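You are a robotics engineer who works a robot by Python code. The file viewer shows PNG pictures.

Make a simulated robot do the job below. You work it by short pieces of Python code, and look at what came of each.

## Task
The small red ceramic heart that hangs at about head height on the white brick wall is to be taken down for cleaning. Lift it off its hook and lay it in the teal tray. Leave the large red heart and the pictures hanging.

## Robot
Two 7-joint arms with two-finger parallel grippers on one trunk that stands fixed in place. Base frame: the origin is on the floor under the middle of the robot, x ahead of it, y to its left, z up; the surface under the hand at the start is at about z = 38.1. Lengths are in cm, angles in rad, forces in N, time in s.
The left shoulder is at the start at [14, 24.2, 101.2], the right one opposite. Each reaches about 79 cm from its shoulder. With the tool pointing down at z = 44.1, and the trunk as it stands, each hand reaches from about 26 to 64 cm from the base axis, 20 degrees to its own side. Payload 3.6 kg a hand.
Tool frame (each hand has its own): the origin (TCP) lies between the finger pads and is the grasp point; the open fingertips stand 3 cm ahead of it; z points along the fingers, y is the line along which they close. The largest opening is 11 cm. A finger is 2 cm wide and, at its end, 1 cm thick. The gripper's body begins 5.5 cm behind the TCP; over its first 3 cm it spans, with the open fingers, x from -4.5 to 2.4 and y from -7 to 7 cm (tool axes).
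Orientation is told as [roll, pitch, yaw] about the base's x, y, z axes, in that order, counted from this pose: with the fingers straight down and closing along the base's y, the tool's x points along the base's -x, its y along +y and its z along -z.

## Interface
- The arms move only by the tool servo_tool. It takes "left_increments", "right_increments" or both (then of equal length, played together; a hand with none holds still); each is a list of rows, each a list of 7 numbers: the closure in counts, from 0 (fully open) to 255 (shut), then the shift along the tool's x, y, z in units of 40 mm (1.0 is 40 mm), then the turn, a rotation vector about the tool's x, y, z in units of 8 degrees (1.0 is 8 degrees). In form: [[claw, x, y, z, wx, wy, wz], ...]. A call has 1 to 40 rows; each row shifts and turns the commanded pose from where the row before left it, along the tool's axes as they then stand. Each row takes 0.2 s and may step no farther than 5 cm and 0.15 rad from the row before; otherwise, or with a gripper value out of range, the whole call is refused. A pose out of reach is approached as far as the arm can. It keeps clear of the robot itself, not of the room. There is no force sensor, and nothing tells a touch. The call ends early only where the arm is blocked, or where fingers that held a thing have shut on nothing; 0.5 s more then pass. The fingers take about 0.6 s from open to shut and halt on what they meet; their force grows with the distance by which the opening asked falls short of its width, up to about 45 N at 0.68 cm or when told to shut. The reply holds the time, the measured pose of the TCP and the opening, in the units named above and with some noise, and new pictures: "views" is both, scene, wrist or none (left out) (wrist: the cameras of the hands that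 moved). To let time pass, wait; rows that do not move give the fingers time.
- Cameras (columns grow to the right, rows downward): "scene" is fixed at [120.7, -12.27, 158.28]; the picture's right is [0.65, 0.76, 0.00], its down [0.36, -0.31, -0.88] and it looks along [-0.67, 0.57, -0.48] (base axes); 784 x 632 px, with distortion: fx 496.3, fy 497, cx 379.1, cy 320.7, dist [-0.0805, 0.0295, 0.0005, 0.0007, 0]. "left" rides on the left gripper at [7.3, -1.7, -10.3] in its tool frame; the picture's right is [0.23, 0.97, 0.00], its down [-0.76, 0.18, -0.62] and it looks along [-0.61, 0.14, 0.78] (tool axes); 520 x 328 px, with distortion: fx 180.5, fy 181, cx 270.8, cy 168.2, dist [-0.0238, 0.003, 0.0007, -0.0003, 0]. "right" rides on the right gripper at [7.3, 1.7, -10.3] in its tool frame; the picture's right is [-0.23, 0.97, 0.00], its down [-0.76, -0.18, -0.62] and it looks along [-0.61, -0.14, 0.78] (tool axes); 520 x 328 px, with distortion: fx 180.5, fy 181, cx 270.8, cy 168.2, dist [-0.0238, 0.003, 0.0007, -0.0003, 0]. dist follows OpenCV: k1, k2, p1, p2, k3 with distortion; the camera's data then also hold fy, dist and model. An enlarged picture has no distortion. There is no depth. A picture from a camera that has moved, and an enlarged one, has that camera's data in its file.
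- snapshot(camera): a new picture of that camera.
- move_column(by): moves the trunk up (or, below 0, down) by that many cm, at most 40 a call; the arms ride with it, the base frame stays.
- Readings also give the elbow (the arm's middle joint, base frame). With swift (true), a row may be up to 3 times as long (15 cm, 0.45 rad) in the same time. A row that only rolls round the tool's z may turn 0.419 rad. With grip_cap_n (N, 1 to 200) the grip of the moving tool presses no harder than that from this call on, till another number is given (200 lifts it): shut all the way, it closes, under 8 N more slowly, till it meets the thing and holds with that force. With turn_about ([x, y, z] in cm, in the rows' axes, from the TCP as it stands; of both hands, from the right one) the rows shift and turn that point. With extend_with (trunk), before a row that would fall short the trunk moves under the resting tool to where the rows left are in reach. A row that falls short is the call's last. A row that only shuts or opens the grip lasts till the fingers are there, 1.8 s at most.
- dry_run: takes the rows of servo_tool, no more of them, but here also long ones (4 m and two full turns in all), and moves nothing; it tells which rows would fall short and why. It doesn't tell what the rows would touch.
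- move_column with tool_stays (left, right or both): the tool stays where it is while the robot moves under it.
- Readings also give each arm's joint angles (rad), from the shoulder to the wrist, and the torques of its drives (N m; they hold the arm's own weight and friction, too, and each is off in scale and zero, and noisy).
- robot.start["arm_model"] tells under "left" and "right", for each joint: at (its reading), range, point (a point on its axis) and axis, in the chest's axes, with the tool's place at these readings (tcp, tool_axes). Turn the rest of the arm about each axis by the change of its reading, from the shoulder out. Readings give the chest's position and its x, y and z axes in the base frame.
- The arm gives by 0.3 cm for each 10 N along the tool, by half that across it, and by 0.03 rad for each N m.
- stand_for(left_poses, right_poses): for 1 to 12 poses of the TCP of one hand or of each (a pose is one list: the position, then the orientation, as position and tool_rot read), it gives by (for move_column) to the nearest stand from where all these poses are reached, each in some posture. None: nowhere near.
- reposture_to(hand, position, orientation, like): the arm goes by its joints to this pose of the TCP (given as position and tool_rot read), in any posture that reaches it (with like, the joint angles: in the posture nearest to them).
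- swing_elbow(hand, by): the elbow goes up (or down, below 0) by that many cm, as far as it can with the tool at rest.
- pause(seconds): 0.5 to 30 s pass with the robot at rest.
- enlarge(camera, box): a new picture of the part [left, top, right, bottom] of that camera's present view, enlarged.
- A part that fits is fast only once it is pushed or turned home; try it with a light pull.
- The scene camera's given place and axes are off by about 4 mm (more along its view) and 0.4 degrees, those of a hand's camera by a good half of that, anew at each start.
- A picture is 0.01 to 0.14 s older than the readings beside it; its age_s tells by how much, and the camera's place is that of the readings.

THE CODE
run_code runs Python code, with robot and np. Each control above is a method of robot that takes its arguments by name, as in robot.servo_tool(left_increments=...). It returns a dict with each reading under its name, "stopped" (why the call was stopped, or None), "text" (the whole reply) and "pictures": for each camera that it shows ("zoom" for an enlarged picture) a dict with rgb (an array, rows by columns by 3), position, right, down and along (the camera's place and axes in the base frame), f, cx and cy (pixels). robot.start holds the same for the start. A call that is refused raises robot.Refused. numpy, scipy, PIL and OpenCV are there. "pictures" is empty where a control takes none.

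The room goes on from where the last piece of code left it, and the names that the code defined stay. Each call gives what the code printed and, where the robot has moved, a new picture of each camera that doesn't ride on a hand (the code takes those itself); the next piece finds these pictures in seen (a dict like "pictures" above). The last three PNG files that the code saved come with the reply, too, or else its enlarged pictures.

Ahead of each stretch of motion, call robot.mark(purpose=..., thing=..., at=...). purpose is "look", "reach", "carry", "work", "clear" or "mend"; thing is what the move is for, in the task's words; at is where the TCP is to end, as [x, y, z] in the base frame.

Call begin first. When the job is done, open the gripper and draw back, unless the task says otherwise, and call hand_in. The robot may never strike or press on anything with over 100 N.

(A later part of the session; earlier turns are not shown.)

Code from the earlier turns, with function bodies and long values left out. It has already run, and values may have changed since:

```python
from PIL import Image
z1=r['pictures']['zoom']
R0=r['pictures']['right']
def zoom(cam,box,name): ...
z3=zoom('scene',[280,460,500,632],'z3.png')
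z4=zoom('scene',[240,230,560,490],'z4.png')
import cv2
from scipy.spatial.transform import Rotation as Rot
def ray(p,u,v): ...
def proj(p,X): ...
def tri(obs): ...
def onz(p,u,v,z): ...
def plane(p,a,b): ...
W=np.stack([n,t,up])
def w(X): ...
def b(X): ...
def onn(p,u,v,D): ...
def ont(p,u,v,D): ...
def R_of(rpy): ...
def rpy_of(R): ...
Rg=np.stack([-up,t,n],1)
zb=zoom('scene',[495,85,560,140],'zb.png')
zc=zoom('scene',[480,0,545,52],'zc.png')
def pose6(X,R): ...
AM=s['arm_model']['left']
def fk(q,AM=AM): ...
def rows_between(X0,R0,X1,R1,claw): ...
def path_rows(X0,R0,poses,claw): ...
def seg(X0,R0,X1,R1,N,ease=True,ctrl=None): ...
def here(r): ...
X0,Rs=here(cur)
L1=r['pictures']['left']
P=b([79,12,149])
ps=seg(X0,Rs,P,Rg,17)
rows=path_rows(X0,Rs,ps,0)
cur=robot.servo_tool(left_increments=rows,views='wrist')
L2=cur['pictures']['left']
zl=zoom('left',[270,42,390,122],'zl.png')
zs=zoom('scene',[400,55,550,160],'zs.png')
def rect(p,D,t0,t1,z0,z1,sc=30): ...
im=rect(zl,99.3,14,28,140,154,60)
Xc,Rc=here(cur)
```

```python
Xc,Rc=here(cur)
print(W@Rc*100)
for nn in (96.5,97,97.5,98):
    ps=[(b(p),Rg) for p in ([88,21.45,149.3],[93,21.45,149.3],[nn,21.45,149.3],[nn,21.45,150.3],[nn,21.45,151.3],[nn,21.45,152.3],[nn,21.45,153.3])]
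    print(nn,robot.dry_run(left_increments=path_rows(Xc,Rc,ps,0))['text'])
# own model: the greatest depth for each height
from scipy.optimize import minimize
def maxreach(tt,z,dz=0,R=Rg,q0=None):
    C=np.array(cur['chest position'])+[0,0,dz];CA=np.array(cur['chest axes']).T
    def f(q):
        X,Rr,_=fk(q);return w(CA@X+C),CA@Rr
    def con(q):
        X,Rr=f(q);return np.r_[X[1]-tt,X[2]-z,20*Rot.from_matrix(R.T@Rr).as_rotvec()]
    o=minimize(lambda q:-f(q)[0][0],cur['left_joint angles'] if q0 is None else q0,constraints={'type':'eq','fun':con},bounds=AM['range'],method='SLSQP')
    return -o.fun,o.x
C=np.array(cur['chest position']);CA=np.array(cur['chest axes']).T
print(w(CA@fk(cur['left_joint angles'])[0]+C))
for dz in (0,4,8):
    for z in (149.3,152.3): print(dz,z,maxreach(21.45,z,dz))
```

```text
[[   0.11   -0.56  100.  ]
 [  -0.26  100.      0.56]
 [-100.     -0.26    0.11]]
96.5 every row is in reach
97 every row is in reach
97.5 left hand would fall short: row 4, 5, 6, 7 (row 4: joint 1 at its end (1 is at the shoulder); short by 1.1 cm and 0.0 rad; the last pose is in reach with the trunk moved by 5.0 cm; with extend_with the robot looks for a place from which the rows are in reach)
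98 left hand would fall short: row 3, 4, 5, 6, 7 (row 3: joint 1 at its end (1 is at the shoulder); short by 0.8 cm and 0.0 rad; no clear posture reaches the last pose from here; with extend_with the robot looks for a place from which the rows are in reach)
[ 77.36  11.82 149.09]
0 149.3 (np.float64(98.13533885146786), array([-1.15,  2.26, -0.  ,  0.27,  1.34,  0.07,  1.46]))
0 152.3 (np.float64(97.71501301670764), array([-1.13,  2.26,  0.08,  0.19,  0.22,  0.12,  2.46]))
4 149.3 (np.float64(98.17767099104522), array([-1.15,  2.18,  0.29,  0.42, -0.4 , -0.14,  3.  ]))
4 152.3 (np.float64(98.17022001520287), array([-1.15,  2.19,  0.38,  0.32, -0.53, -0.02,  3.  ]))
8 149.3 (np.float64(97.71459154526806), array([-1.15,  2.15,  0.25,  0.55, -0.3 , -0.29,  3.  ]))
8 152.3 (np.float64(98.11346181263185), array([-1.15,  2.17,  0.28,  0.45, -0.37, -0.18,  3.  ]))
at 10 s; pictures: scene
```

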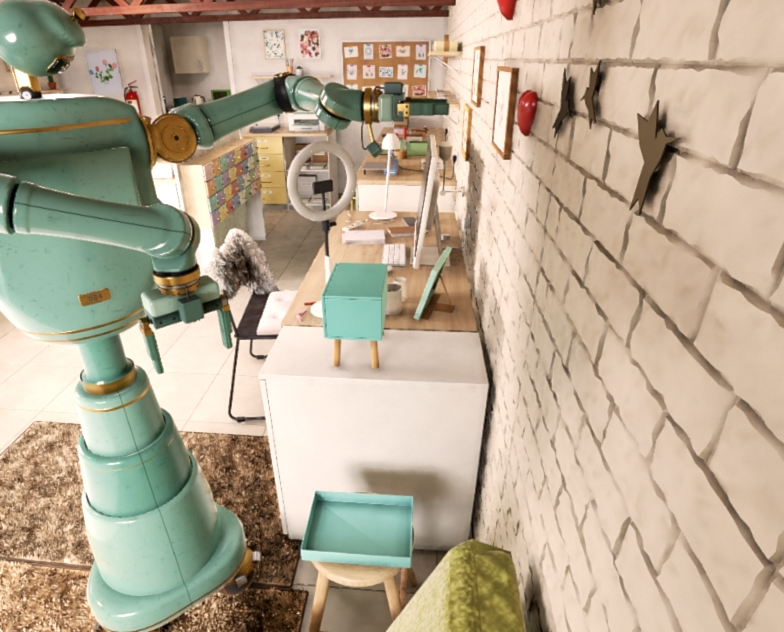

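```python
Xc,Rc=here(cur)
P=b([93,21.45,149.3])
ps=seg(Xc,Rc,P,Rg,8,ctrl=b([86,21.45,149.3]))
robot.mark(purpose='reach',thing='small red ceramic heart',at=[float(v) for v in P])
cur=robot.servo_tool(left_increments=path_rows(Xc,Rc,ps,0),views='wrist')
def rep(cur):
    Xc,Rc=here(cur)
    print(cur['stopped'],'w',w(Xc),'rot err (tool, mrad)',1000*Rot.from_matrix(Rg.T@Rc).as_rotvec(),'gap',cur['left_finger_gap'],'\n q',cur['left_joint angles'],'\n tau',cur['left_joint torques'],cur['chest position'])
rep(cur)
zl2=zoom('left',[170,50,370,176],'zl.png')
zs2=zoom('scene',[460,70,560,150],'zs.png')
def grid(p,D,name):
    im=rect(p,D,14,29,140,154,60)
    for k in range(16):
        cv2.line(im,(k*60,0),(k*60,840),(0,0,255),1);cv2.line(im,(0,k*60),(900,k*60),(0,0,255),1)
        cv2.putText(im,str(29-k),(k*60+2,14),0,0.45,(0,0,0));cv2.putText(im,str(154-k),(2,k*60+14+(14 if k==0 else 0)),0,0.45,(0,0,0))
    Image.fromarray(im).save(name)
grid(zl2,99.1,'rect.png')
```

```text
None w [ 93.27  21.17 149.35] rot err (tool, mrad) [ 7.4  -0.11  0.17] gap 10.98 
 q [-0.449, 1.934, 0.209, 1.101, 0.3, -0.49, 1.951] 
 tau [9.91, 14.04, 5.92, -2.07, -0.2, -0.5, -0.08] [1.62, 1.62, 142.82]
at 12 s; pictures: scene, zl.png, zs.png, rect.png
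```

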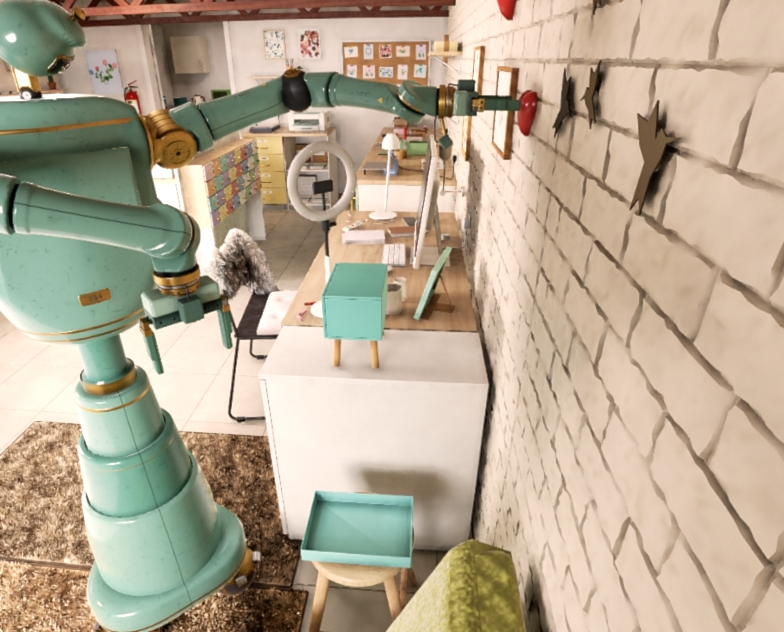

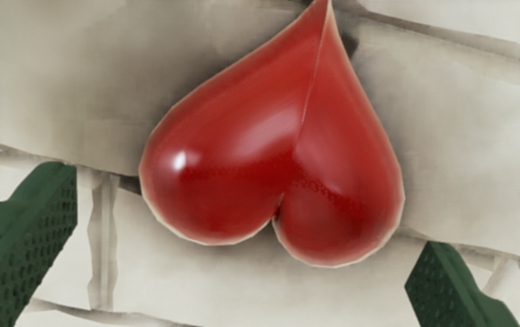

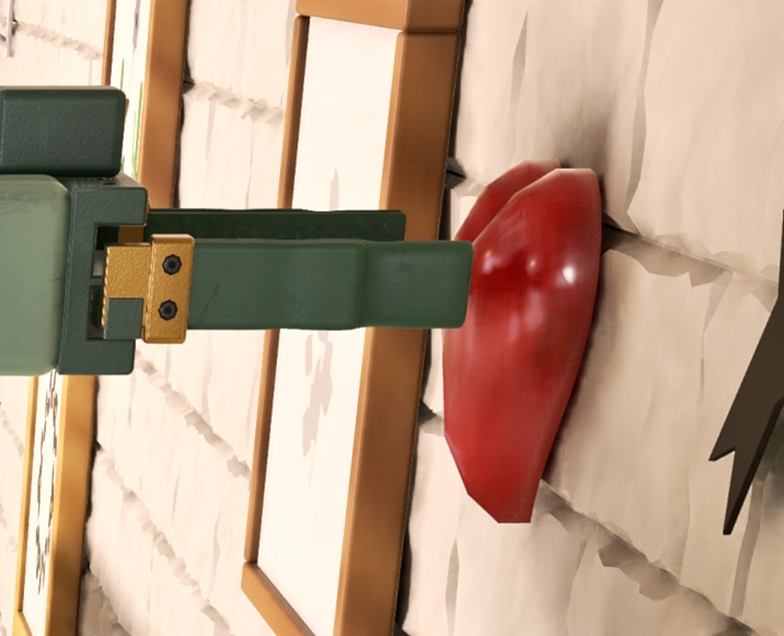

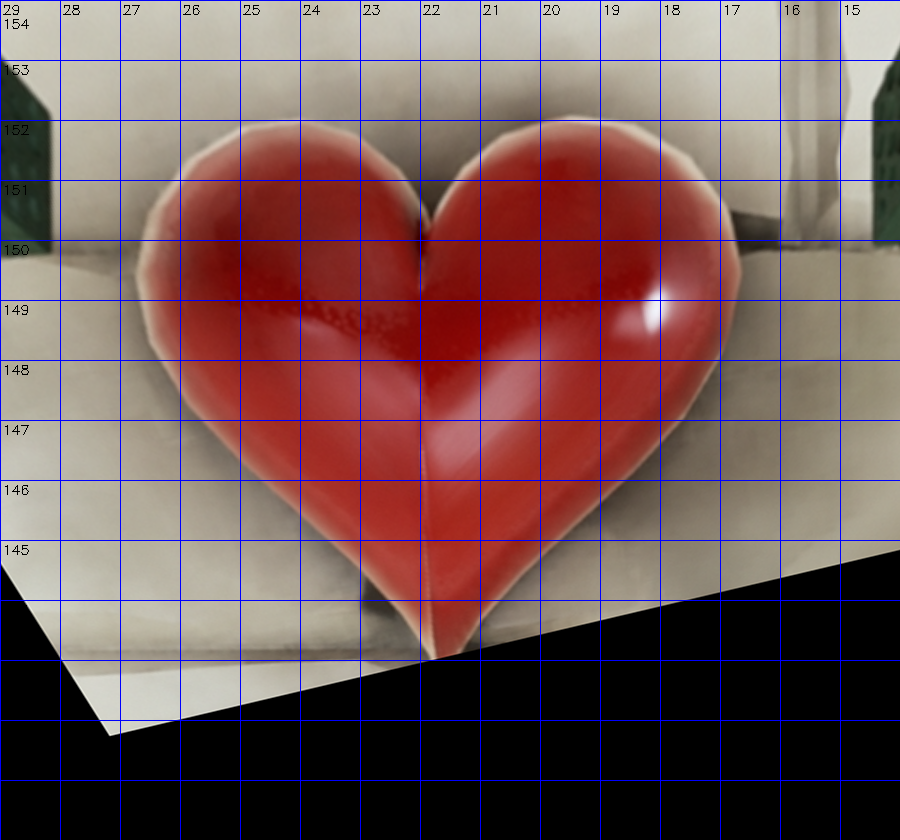

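```python
print('cam',w(zl2['position']))
print('near finger',w(ont(zs2,473,242,15.5)),w(ont(zs2,466,322,15.2)),'far',w(ont(zs2,406,213,26.8)))
print('tip',w(ont(zs2,530,522,21.7)),w(ont(zs2,499,522,21.7)))
print('top',w(ont(zs2,592,168,19.3)),w(ont(zs2,556,168,19.3)))
print('side',w(ont(zs2,601,265,16.7)))
Xc,Rc=here(cur)
for nm,(u,v) in (('R in low',(77,167)),('R in up',(77,197)),('L in low',(428,240)),('L in up',(404,287))):
    print(nm,w(onn(zl2,u,v,96.2)))
print(w(onn(zl2,139,170,99.05)),w(onn(zl2,404,200,99.05)))
# wall depth from mortar crossing seen in both hand pictures and the scene
print(w(tri([(zl,121,215),(zl2,139,172)])[0]))
print(w(tri([(zl2,118,186),(zb,543,168)])[0]))
zl3=zoom('left',[265,30,325,68],'zl.png')
```

```text
cam [ 82.9   19.66 142.15]
near finger [ 96.49  15.5  150.44] [ 96.52  15.2  148.52] far [ 96.51  26.8  150.39]
tip [100.24  21.7  142.63] [ 99.36  21.7  142.62]
top [100.1   19.3  152.02] [ 99.14  19.3  152.01]
side [100.15  16.7  149.81]
R in low [ 96.2   15.42 148.54]
R in up [ 96.2   15.41 149.52]
L in low [ 96.2   26.65 148.4 ]
L in up [ 96.2   26.67 150.36]
[ 99.05  16.7  149.5 ] [ 99.05  26.5  148.37]
[ 99.78  16.56 149.88]
[100.44  15.66 150.81]
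at 12 s; pictures: zl.png
```

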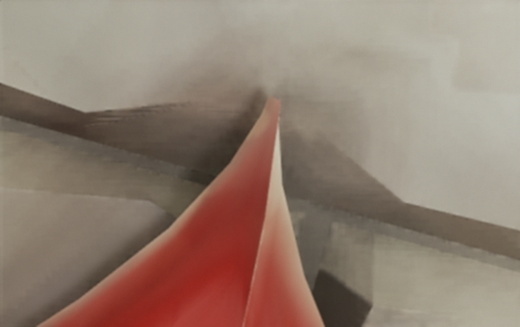

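```python
def wrows(steps,claw,R=None):
    R=Rg if R is None else R
    return [[claw]+[float(v) for v in R.T@b(d)/4]+[0,0,0] for d in steps]
rows=wrows([[0.8,0.4,0],[1.0,0.27,-0.05],[0.8,0,0],[0.5,0,0],[0.2,0,0]],0)
rows[0][4]=-0.004/np.radians(8)
robot.mark(purpose='reach',thing='small red ceramic heart',at=[float(v) for v in b([96.6,21.83,149.3])])
cur=robot.servo_tool(left_increments=rows);rep(cur)
zl2=zoom('left',[170,50,370,176],'zl.png')
zs2=zoom('scene',[480,75,570,147],'zs.png')
grid(zl2,99.1,'rect.png')
```

```text
None w [ 96.66  21.96 149.11] rot err (tool, mrad) [9.21 0.15 0.14] gap 10.98 
 q [-0.77, 2.025, 0.374, 0.787, 0.22, -0.286, 2.053] 
 tau [10.67, 12.79, 4.99, -3.45, -0.19, -0.43, -0.05] [1.6, 1.62, 142.82]
at 13 s; pictures: scene, zl.png, zs.png, rect.png
```

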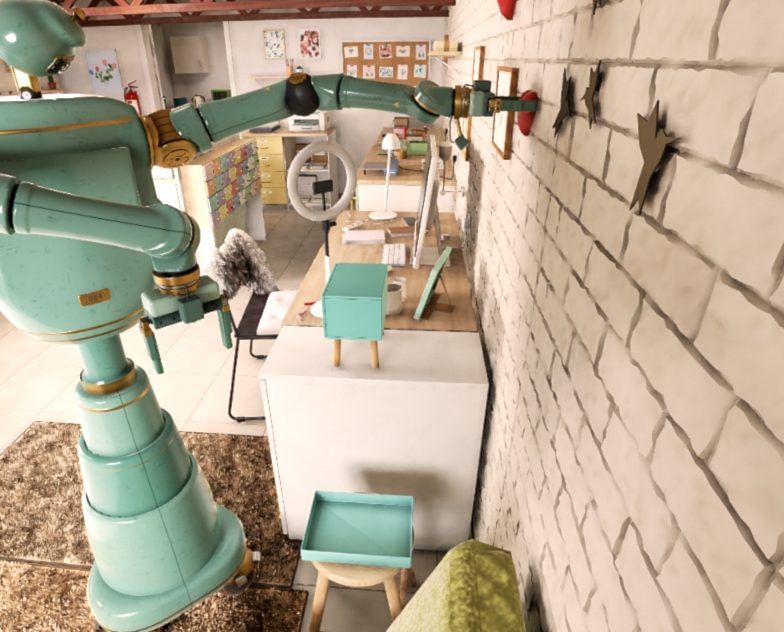

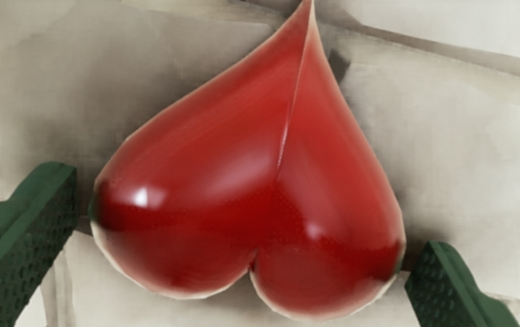

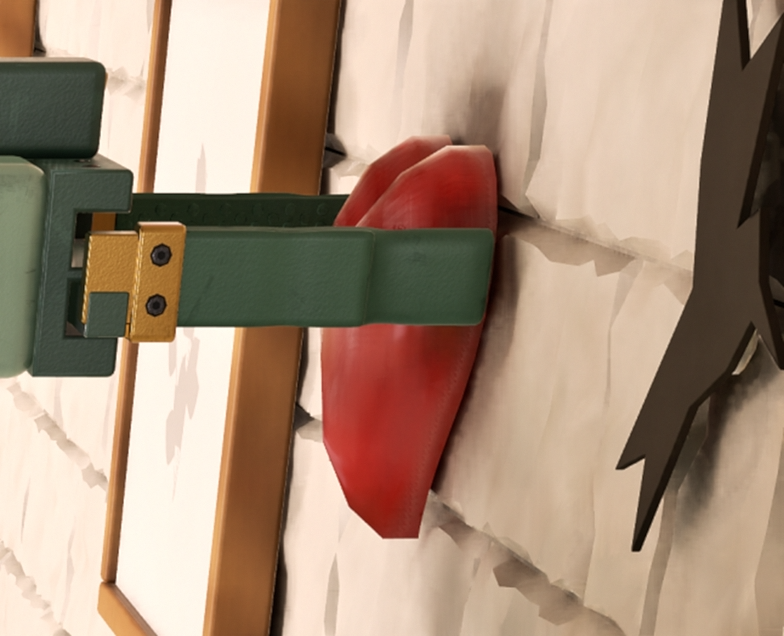

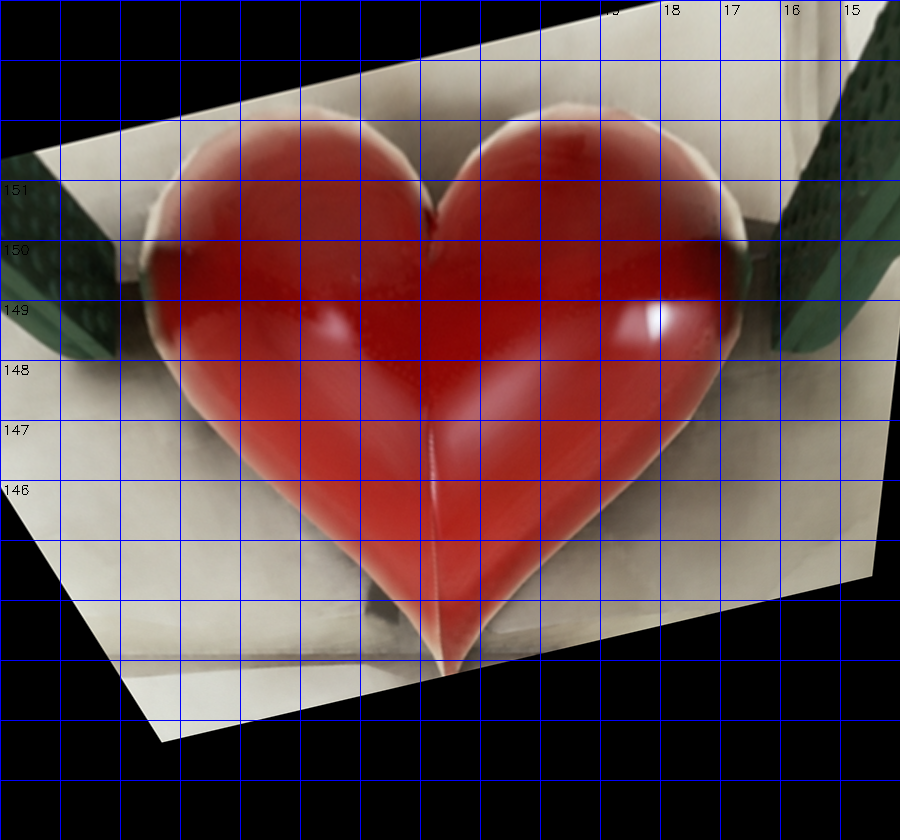

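```python
robot.mark(purpose='reach',thing='small red ceramic heart',at=[float(v) for v in cur['left_position']])
cur=robot.servo_tool(left_increments=[[255,0,0,0,0,0,0]],grip_cap_n=28);rep(cur)
def pics():
    global zl2,zs2
    zl2=zoom('left',[170,50,370,176],'zl.png')
    zs2=zoom('scene',[480,75,570,147],'zs.png')
pics(); G0=zl2; GS0=zs2
print(robot.dry_run(left_increments=wrows([[0,0,0.5]]*6,255))['text'])
```

```text
None w [ 96.64  21.97 149.15] rot err (tool, mrad) [ 5.4  -2.62  0.97] gap 9.81 
 q [-0.768, 2.025, 0.377, 0.792, 0.218, -0.297, 2.053] 
 tau [9.98, 10.65, 4.75, -2.87, -0.12, -0.37, -0.06] [1.6, 1.62, 142.82]
every row is in reach
at 14 s; pictures: scene, zl.png, zs.png
```

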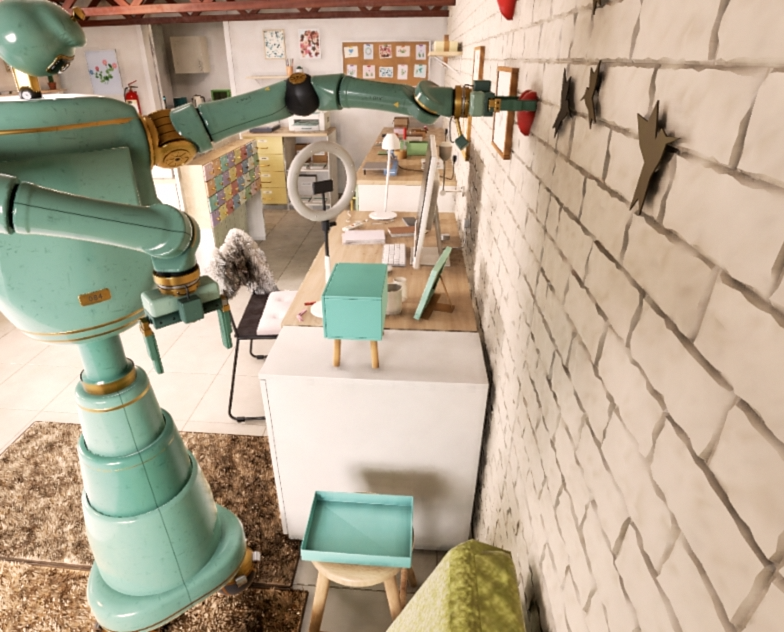

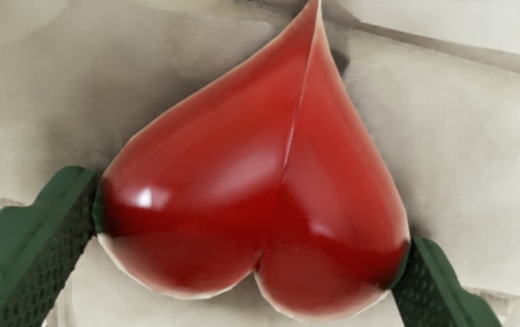

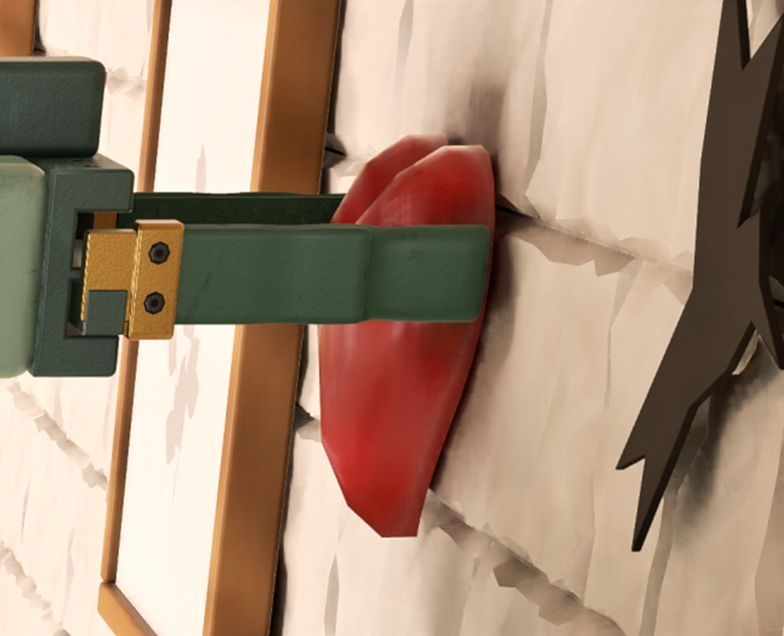

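```python
def redstat(p):
    a=p['rgb'].astype(float);m=(a[...,0]>1.7*a[...,1]+8)&(a[...,0]>1.7*a[...,2]+8)&(a[...,1]<1.5*a[...,2]+12)
    nlab,lab,st,ce=cv2.connectedComponentsWithStats(m.astype(np.uint8));k=1+np.argmax(st[1:,4]);return st[k],ce[k]
robot.mark(purpose='work',thing='small red ceramic heart',at=[float(v) for v in b([96.45,21.95,150.15])])
cur=robot.servo_tool(left_increments=wrows([[-0.04,0,0.25]]*4,255));rep(cur)
pics();print(redstat(G0),redstat(zl2));print(redstat(GS0),redstat(zs2))
```

```text
None w [ 96.3   21.84 150.33] rot err (tool, mrad) [ 5.4  -2.47  1.31] gap 9.81 
 q [-0.716, 2.042, 0.312, 0.806, 0.271, -0.295, 2.028] 
 tau [11.02, 12.99, 5.54, -3.93, -0.26, -0.51, -0.06] [1.58, 1.64, 142.82]
(array([  103,     8,   304,   304, 53958], dtype=int32), array([261.35, 187.01])) (array([  103,    13,   304,   299, 53792], dtype=int32), array([261.26, 187.64]))
(array([  320,   139,   188,   398, 37573], dtype=int32), array([404.48, 344.05])) (array([  314,    94,   194,   401, 39397], dtype=int32), array([403.21, 298.69]))
at 16 s; pictures: scene, zl.png, zs.png
```

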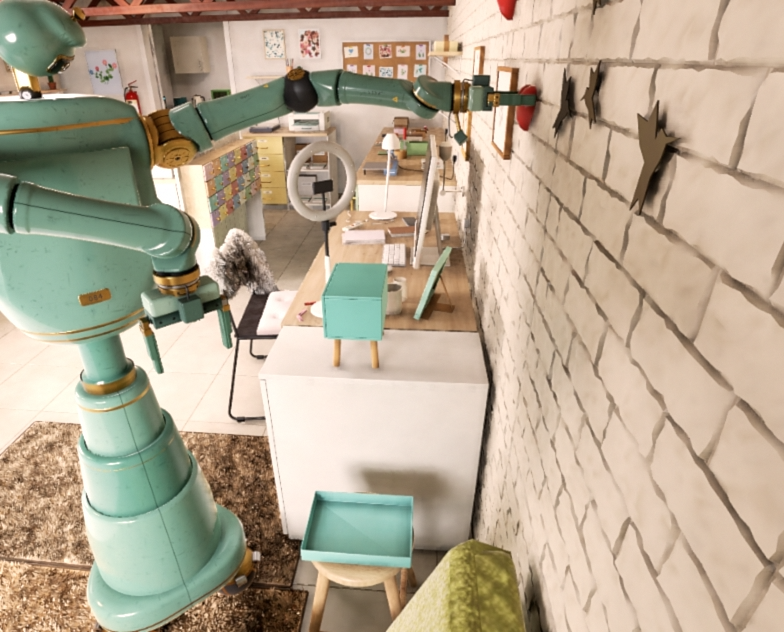

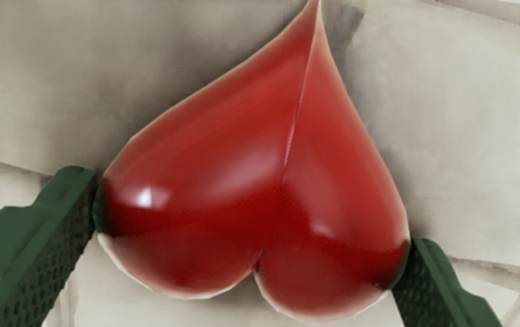

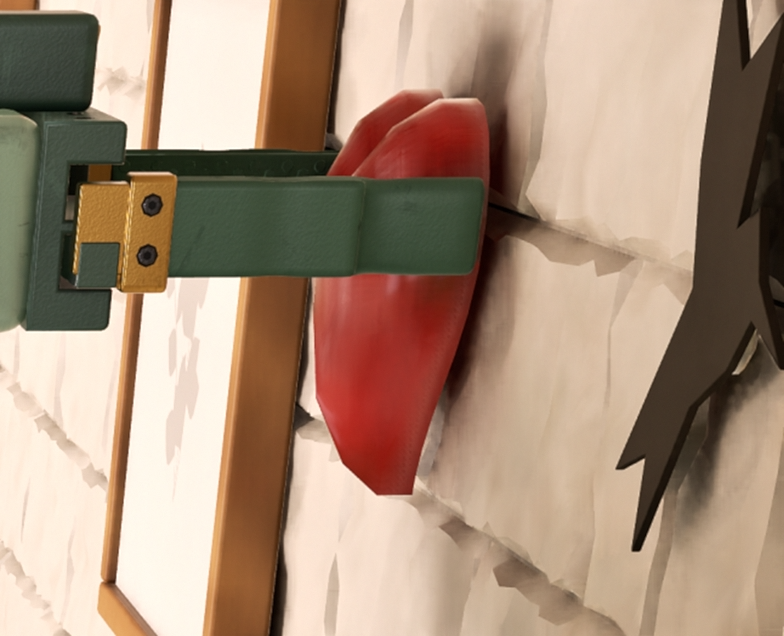

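```python
robot.mark(purpose='work',thing='small red ceramic heart',at=[float(v) for v in b([95.7,21.85,150.65])])
cur=robot.servo_tool(left_increments=wrows([[-0.1,0,0.17],[-0.2,0,0.1],[-0.3,0,0.05]],255));rep(cur)
pics();print(redstat(G0),redstat(zl2));print(redstat(GS0),redstat(zs2))
```

```text
None w [ 95.84  21.92 150.51] rot err (tool, mrad) [ 3.4  -3.52  3.26] gap 9.81 
 q [-0.654, 2.032, 0.274, 0.857, 0.29, -0.323, 2.011] 
 tau [10.88, 13.07, 5.7, -3.81, -0.13, -0.45, -0.05] [1.59, 1.65, 142.82]
(array([  103,     8,   304,   304, 53958], dtype=int32), array([261.35, 187.01])) (array([  103,    11,   305,   301, 53877], dtype=int32), array([261.26, 187.47]))
(array([  320,   139,   188,   398, 37573], dtype=int32), array([404.48, 344.05])) (array([  292,   219,   199,   265, 27786], dtype=int32), array([373.54, 349.53]))
at 17 s; pictures: scene, zl.png, zs.png
```

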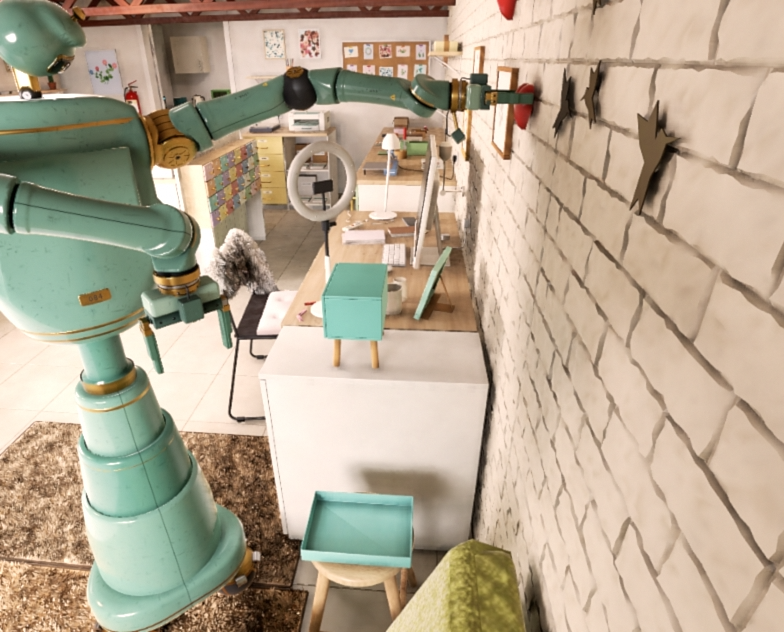

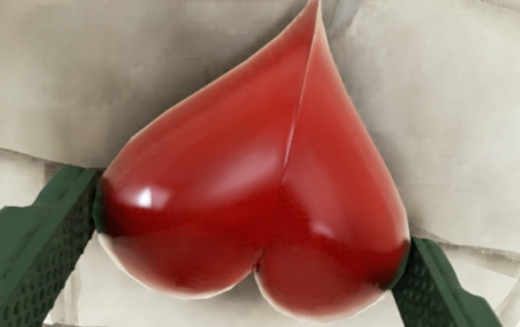

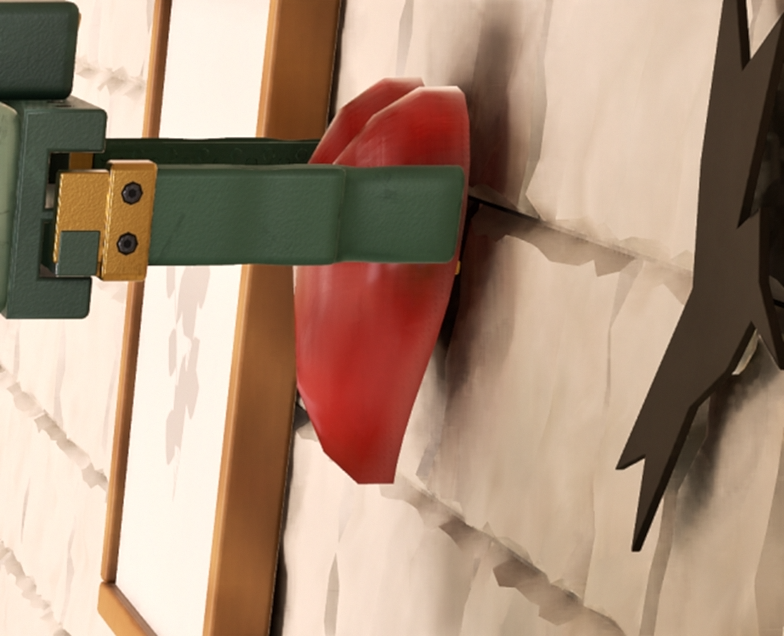

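```python
robot.mark(purpose='work',thing='small red ceramic heart',at=[float(v) for v in b([94.8,21.9,150.55])])
cur=robot.servo_tool(left_increments=wrows([[-0.3,0,0.02],[-0.35,0,0.02],[-0.35,0,0.0]],255));rep(cur)
pics();print(redstat(G0),redstat(zl2))
```

```text
None w [ 94.77  22.01 150.54] rot err (tool, mrad) [ 5.4  -2.33  3.  ] gap 9.81 
 q [-0.55, 2.0, 0.225, 0.955, 0.309, -0.382, 1.977] 
 tau [10.75, 14.49, 6.03, -3.41, -0.29, -0.43, -0.1] [1.58, 1.64, 142.82]
(array([  103,     8,   304,   304, 53958], dtype=int32), array([261.35, 187.01])) (array([  102,     7,   305,   305, 53904], dtype=int32), array([261.18, 187.29]))
at 18 s; pictures: scene, zl.png, zs.png
```

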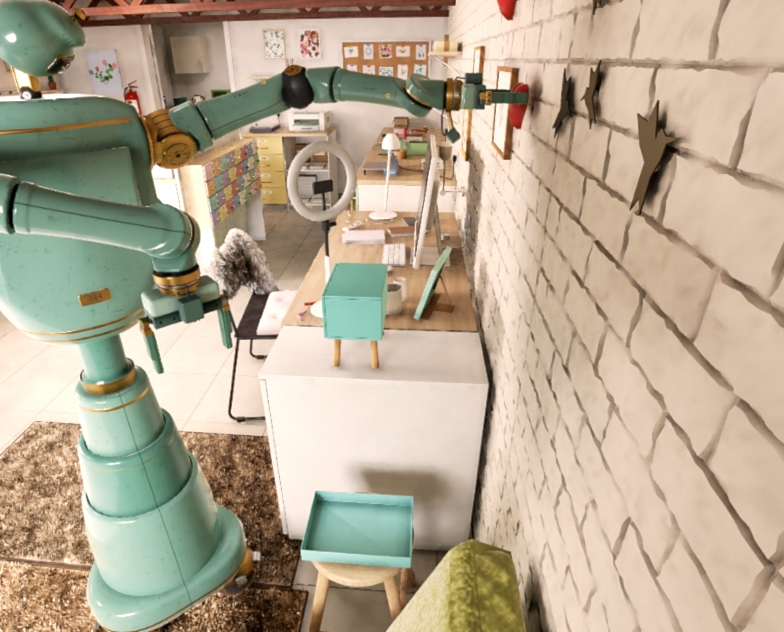

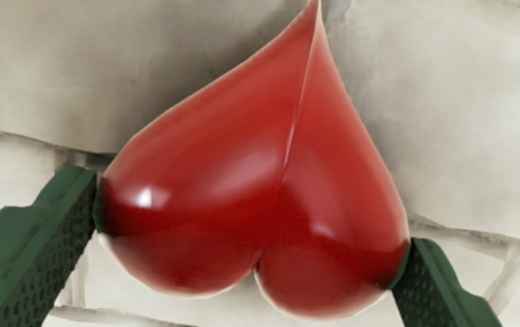

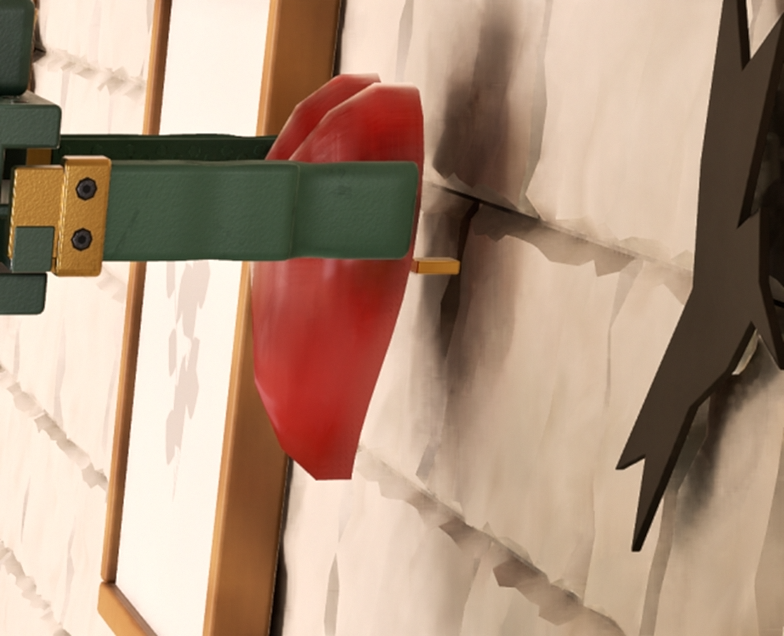

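```python
for nm,X in (('NL',[45.48,24.43,47.55]),('FL',[31.6,38.93,47.32]),('FR',[51.81,58.72,47.77]),('NR',[65.52,44.58,47.93])): print(nm,w(X))
print([w(tri([(z3,*a),(L1,c[0]/2,c[1]/2)])[0]) for a,c in (((78,326),(446,139)),((133,115),(538,70)),((472,135),(611,210)),((465,353),(529,257)))])
print('rim',w(ont(z3,465,353,-14.8)),'outer bottom',w(ont(z3,463,390,-14.8)),'far rim',w(ont(z3,470,136,4.9)),'inner floor',w(ont(z3,467,169,4.7)))
Xc,Rc=here(cur)
Rd=R_of([0,0,np.pi/4])
Xw=w(Xc)
ps=[(b(Xw+[-d,0,0]),Rc) for d in (0.4,0.9,1.6,2.6,4.0)]
PT=b([64.5,-4.9,99])
ps+=seg(ps[-1][0],Rc,PT,Rd,26,ctrl=b([70,15,146]))
rows=path_rows(Xc,Rc,ps,255)
print(np.linalg.norm(np.array(rows)[:,1:4],axis=1)*4)
print(robot.dry_run(left_increments=rows)['text'])
```

```text
NL [ 49.43 -14.88  47.55]
FL [49.87  5.18 47.32]
FR [78.16  4.89 47.77]
NR [ 77.85 -14.81  47.93]
[array([ 49.75, -15.09,  48.14]), array([49.91,  4.95, 47.58]), array([78.02,  5.13, 47.5 ]), array([ 77.8 , -15.14,  48.2 ])]
rim [ 78.19 -14.8   48.05] outer bottom [ 78.18 -14.8   43.91] far rim [78.13  4.9  47.86] inner floor [78.01  4.7  44.24]
[0.4  0.5  0.7  1.   1.4  0.96 1.14 1.31 1.48 1.64 1.8  1.97 2.13 2.3
 2.48 2.65 2.82 2.99 3.14 3.28 3.39 3.48 3.53 3.54 3.51 3.43 3.29 3.1
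 2.85 2.54 2.18]
left hand would fall short: row 28, 29, 30, 31 (row 28: joint 1, 2 at its end (1 is at the shoulder); short by 1.5 cm and 0.017 rad; another posture of the arm reaches the last pose; with extend_with the robot looks for a place from which the rows are in reach)
at 18 s; pictures: scene
```

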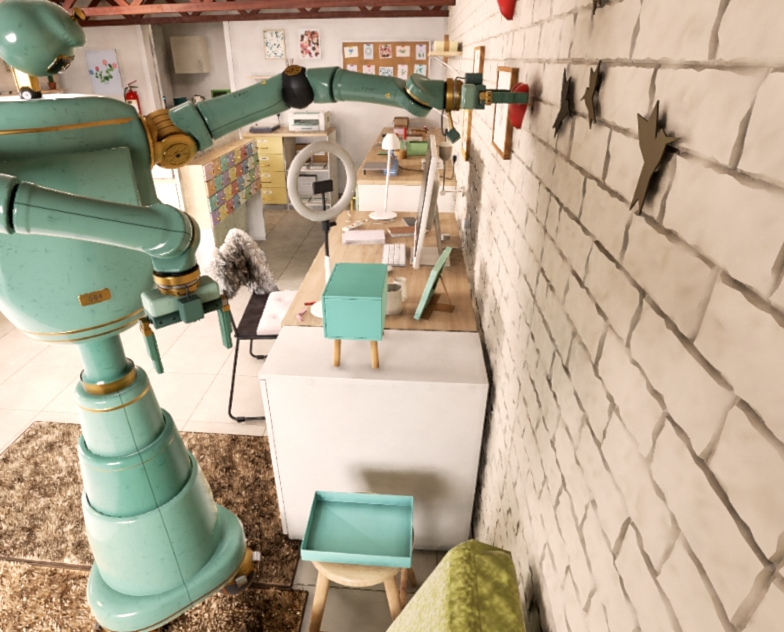

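```python
ps=[(b(Xw+[-d,0,0]),Rc) for d in (0.4,0.9,1.6,2.6,4.0)]
PT=b([64.0,-4.7,117])
ps+=seg(ps[-1][0],Rc,PT,Rd,20,ctrl=b([70,17,148]))
rows=path_rows(Xc,Rc,ps,255)
d=robot.dry_run(left_increments=rows)['text'];print(d)
if d.startswith('every'):
    robot.mark(purpose='carry',thing='small red ceramic heart',at=[float(v) for v in PT])
    cur=robot.servo_tool(left_increments=rows);rep(cur);print(cur['left_tool_rot'],w(cur['left_elbow']))
    pics();print(redstat(G0),redstat(zl2))
```

```text
every row is in reach
None w [ 64.02  -4.84 117.11] rot err (tool, mrad) [  -5.97 1571.8    -1.26] gap 9.81 
 q [-1.0, 2.382, 0.414, 1.48, 2.423, -1.087, 1.382] 
 tau [15.56, 3.9, 5.17, -2.54, 0.05, -0.04, -0.06] [1.58, 1.63, 142.83]
[0.003, 0.001, 0.79] [ 48.95  14.48 151.84]
(array([  103,     8,   304,   304, 53958], dtype=int32), array([261.35, 187.01])) (array([  100,     0,   306,   308, 50500], dtype=int32), array([262.59, 187.79]))
at 23 s; pictures: scene, zl.png, zs.png
```

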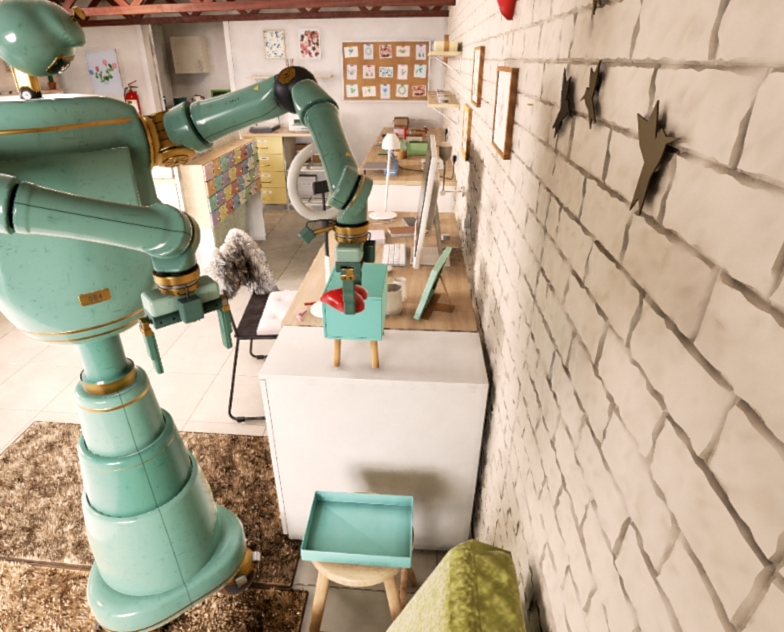

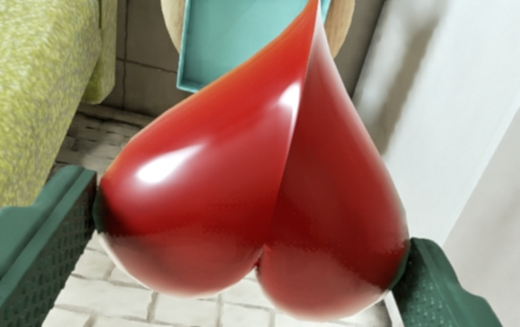

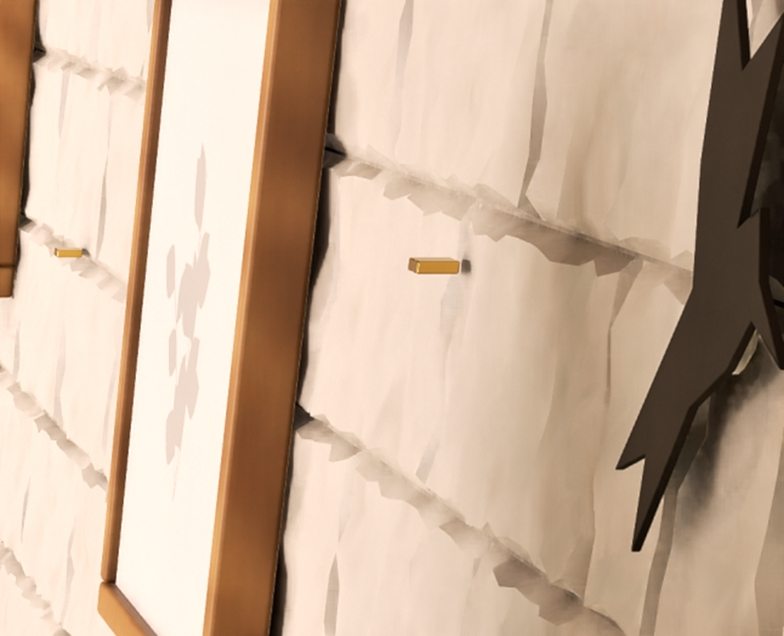

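```python
robot.mark(purpose='carry',thing='small red ceramic heart',at=[float(v) for v in b([64,-4.8,77.1])])
cur=robot.move_column(by=-40);rep(cur);print(cur['text'])
Xc,Rc=here(cur)
print(robot.dry_run(left_increments=path_rows(Xc,Rc,seg(Xc,Rc,b([64.5,-4.9,46.5]),Rd,12),255))['text'])
zl2=zoom('left',[140,0,400,164],'zl.png')
zs2=zoom('scene',[240,390,480,584],'zs.png')
```

```text
None w [63.95 -4.81 77.16] rot err (tool, mrad) [  -0.47 1567.79   -5.18] gap 9.81 
 q [-0.283, 2.241, 0.065, 1.967, 2.161, -0.93, 1.538] 
 tau [10.22, 7.75, 5.52, -1.95, 0.14, -0.12, -0.06] [12.74, 1.22, 102.75]
time: 28.9
left_position: [48.62, 41.82, 77.16]
left_tool_rot: [-0.003, -0.003, 0.789]
left_finger_gap: 9.81
left_joint angles: [-0.283, 2.241, 0.065, 1.967, 2.161, -0.93, 1.538]
left_joint torques: [10.22, 7.75, 5.52, -1.95, 0.14, -0.12, -0.06]
left_elbow: [27.98, 48.27, 115.42]
right_position: [46.52, 9.27, 76.08]
right_tool_rot: [-0.001, 0.008, -0.004]
right_finger_gap: 11.02
right_joint angles: [2.07, -0.091, -1.946, 1.595, -1.805, 1.386, -1.908]
right_joint torques: [13.84, 1.17, 6.17, -1.79, -0.11, -0.15, 0.11]
right_elbow: [44.41, -18.41, 104.99]
trunk travel left (down, up): [-13.2, 63.2]
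chest position: [12.74, 1.22, 102.75]
chest axes: [[0.9397, -0.004, -0.3421], [0.0002, 0.9999, -0.0111], [0.3421, 0.0103, 0.9396]]
left hand would fall short: row 9, 10, 11, 12 (row 9: joint 1, 2 at its end (1 is at the shoulder); short by 0.8 cm and 0.0 rad; another posture of the arm reaches the last pose; with extend_with the robot looks for a place from which the rows are in reach)
at 29 s; pictures: scene, zl.png, zs.png
```

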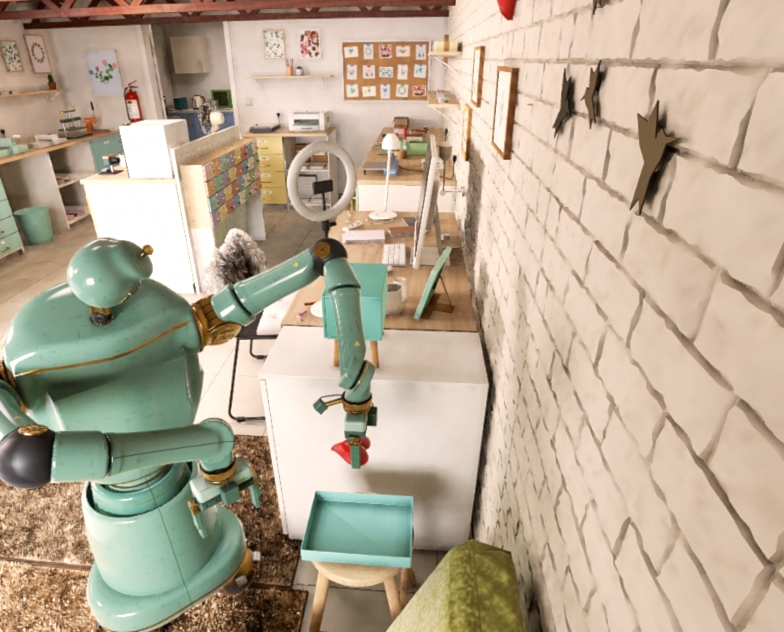

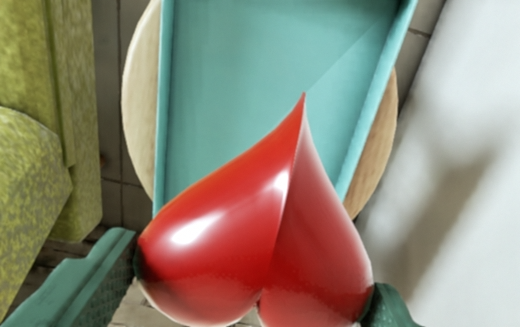

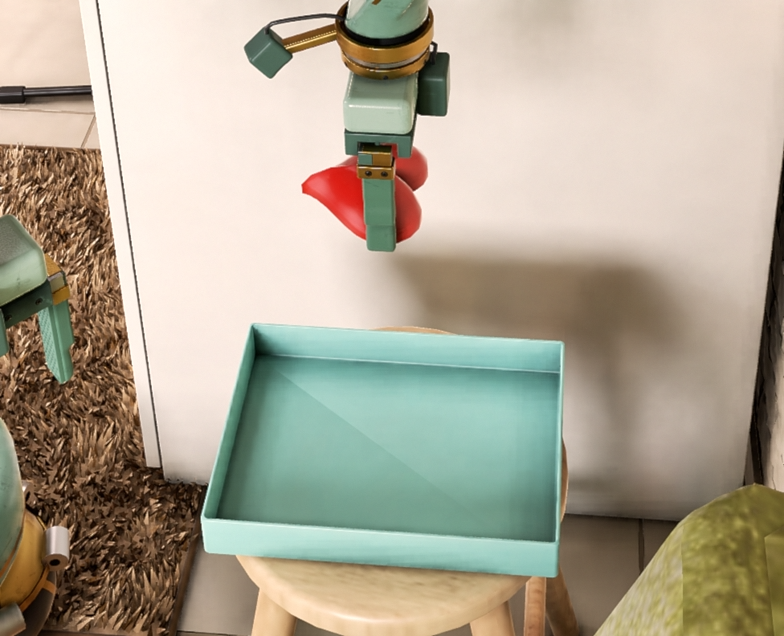

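```python
print('sofa corner',tri([(R0,173,22),(L1,139,5)]))
robot.mark(purpose='carry',thing='small red ceramic heart',at=[float(v) for v in b([64,-4.8,66.1])])
cur=robot.move_column(by=-11);rep(cur);print(cur['text'])
Xc,Rc=here(cur)
print(robot.dry_run(left_increments=path_rows(Xc,Rc,seg(Xc,Rc,b([64.5,-4.9,46.5]),Rd,12),255))['text'])
L3=robot.snapshot(camera='left')['pictures']['left']
zl2=zoom('left',[120,0,440,202],'zl.png')
zs2=zoom('scene',[285,450,435,571],'zs.png')
```

```text
sofa corner (array([33.44, -9.26, 37.22]), [0.02, 0.02])
None w [64.11 -4.82 66.2 ] rot err (tool, mrad) [  -2.04 1575.8    -0.47] gap 9.81 
 q [0.073, 2.276, -0.171, 2.152, 2.084, -0.812, 1.541] 
 tau [8.58, 8.23, 4.43, -1.82, 0.06, -0.01, -0.05] [18.18, 0.89, 91.58]
time: 30.8
left_position: [48.74, 41.93, 66.2]
left_tool_rot: [0.001, 0.005, 0.787]
left_finger_gap: 9.81
left_joint angles: [0.073, 2.276, -0.171, 2.152, 2.084, -0.812, 1.541]
left_joint torques: [8.58, 8.23, 4.43, -1.82, 0.06, -0.01, -0.05]
left_elbow: [30.29, 48.36, 106.51]
right_position: [46.53, 9.17, 65.16]
right_tool_rot: [0.002, -0.003, -0.005]
right_finger_gap: 11.02
right_joint angles: [2.285, -0.112, -1.944, 1.773, -1.826, 1.342, -1.693]
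right_joint torques: [12.77, 1.75, 6.01, -1.61, -0.1, -0.23, 0.08]
right_elbow: [49.4, -17.85, 95.08]
trunk travel left (down, up): [-2.2, 74.2]
chest position: [18.18, 0.89, 91.58]
chest axes: [[0.87, -0.0056, -0.4931], [0.0002, 0.9999, -0.011], [0.4931, 0.0095, 0.8699]]
every row is in reach
at 31 s; pictures: scene, zl.png, zs.png
```

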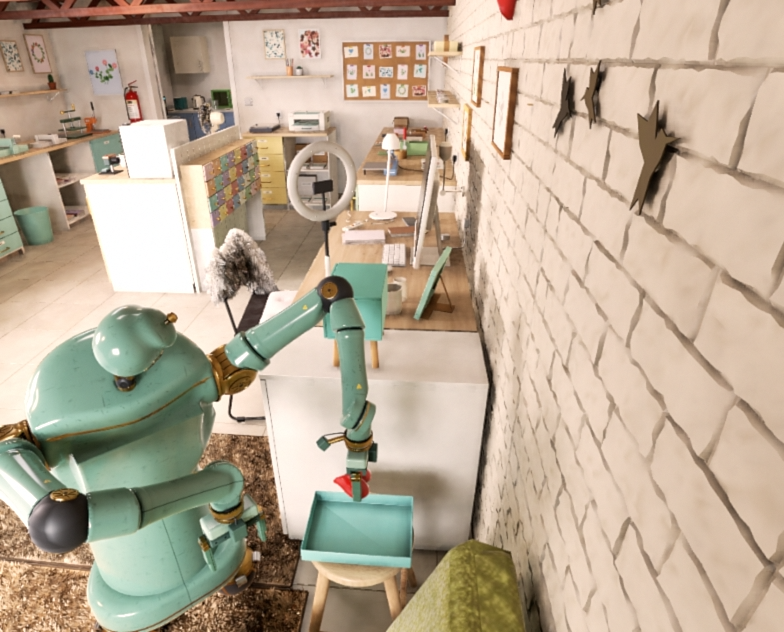

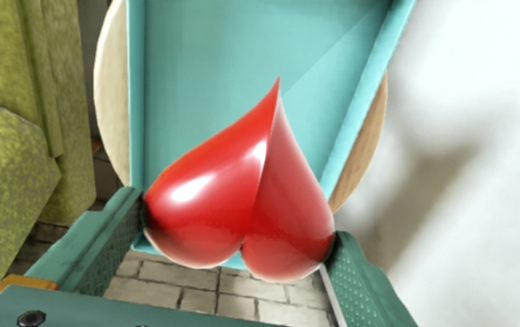

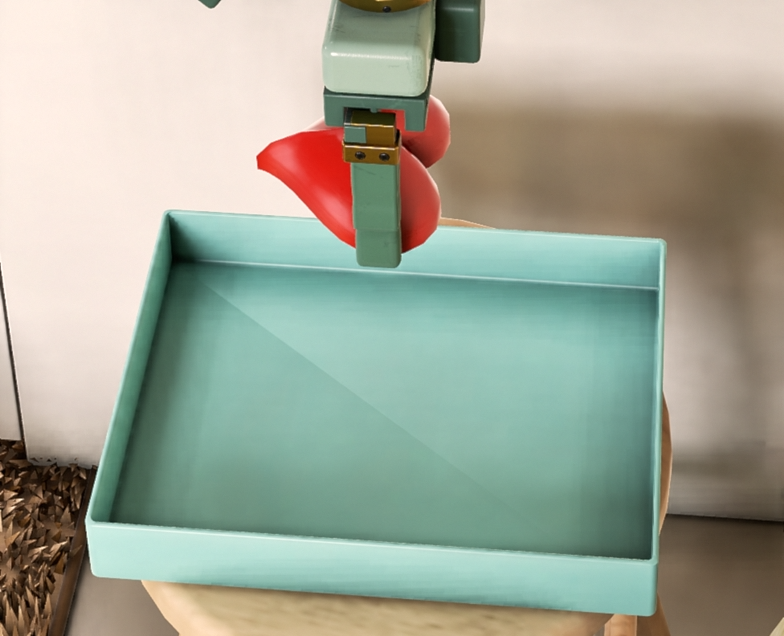

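```python
Xc,Rc=here(cur)
print('finger pred',proj(zs2,[Xc+Rc@np.array([x,-5.9,3]) for x in (-1,1)]), 'heart tip',proj(zs2,[Xc+Rc@np.array([6.65,0,z]) for z in (2.35,3.3)]))
ZS=zs2
ZA=zoom('left',[180,0,260,50],'za.png'); ZB=zoom('left',[180,125,260,175],'zb.png')
Image.fromarray(L3['rgb']).resize((1040,656),Image.LANCZOS).save('l.png')
```

```text
finger pred [[390.82 256.08]
 [348.94 253.26]] heart tip [[250.8  141.79]
 [251.58 155.63]]
at 31 s; pictures: za.png, zb.png, l.png
```

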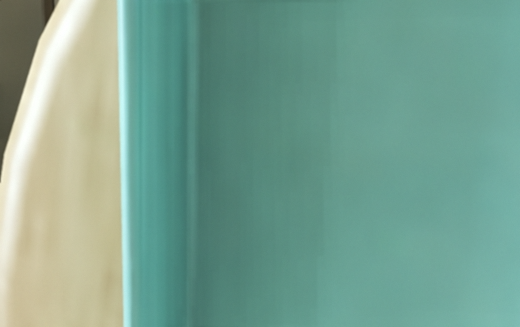

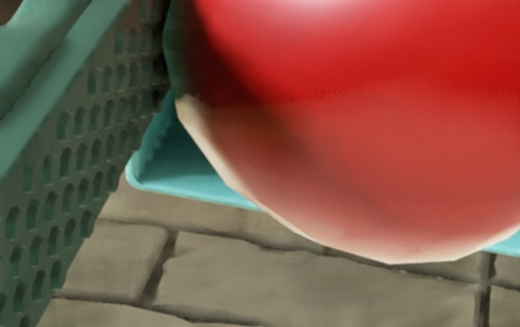

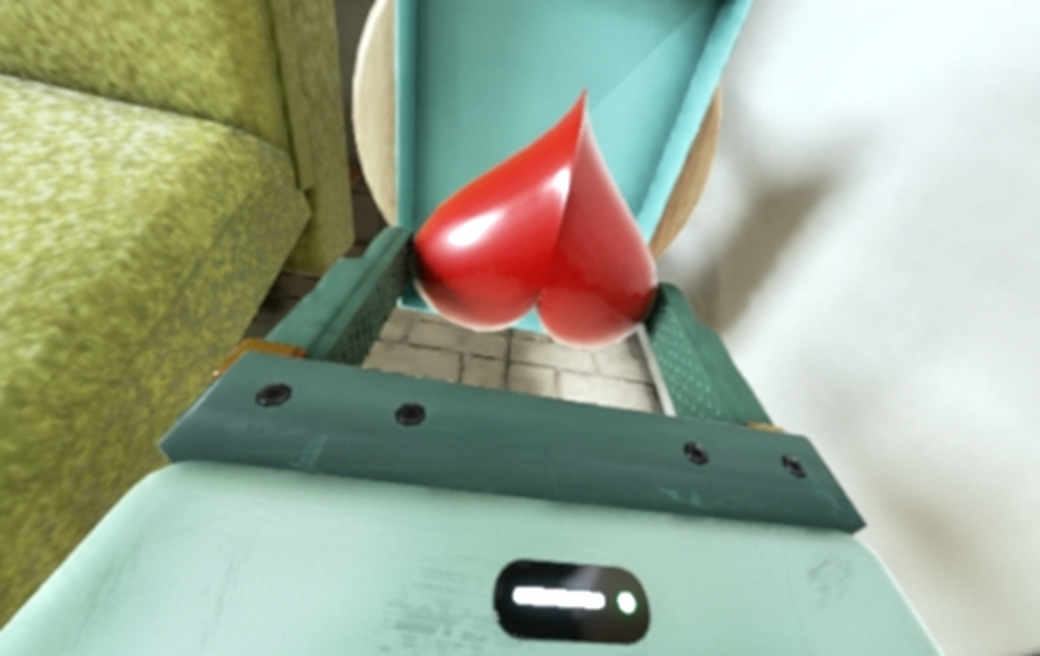

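```python
ZR=zoom('right',[330,0,520,170],'zr.png');print(ZR['rgb'].shape)
```

```text
(327, 520, 3)
at 31 s; pictures: zr.png
```

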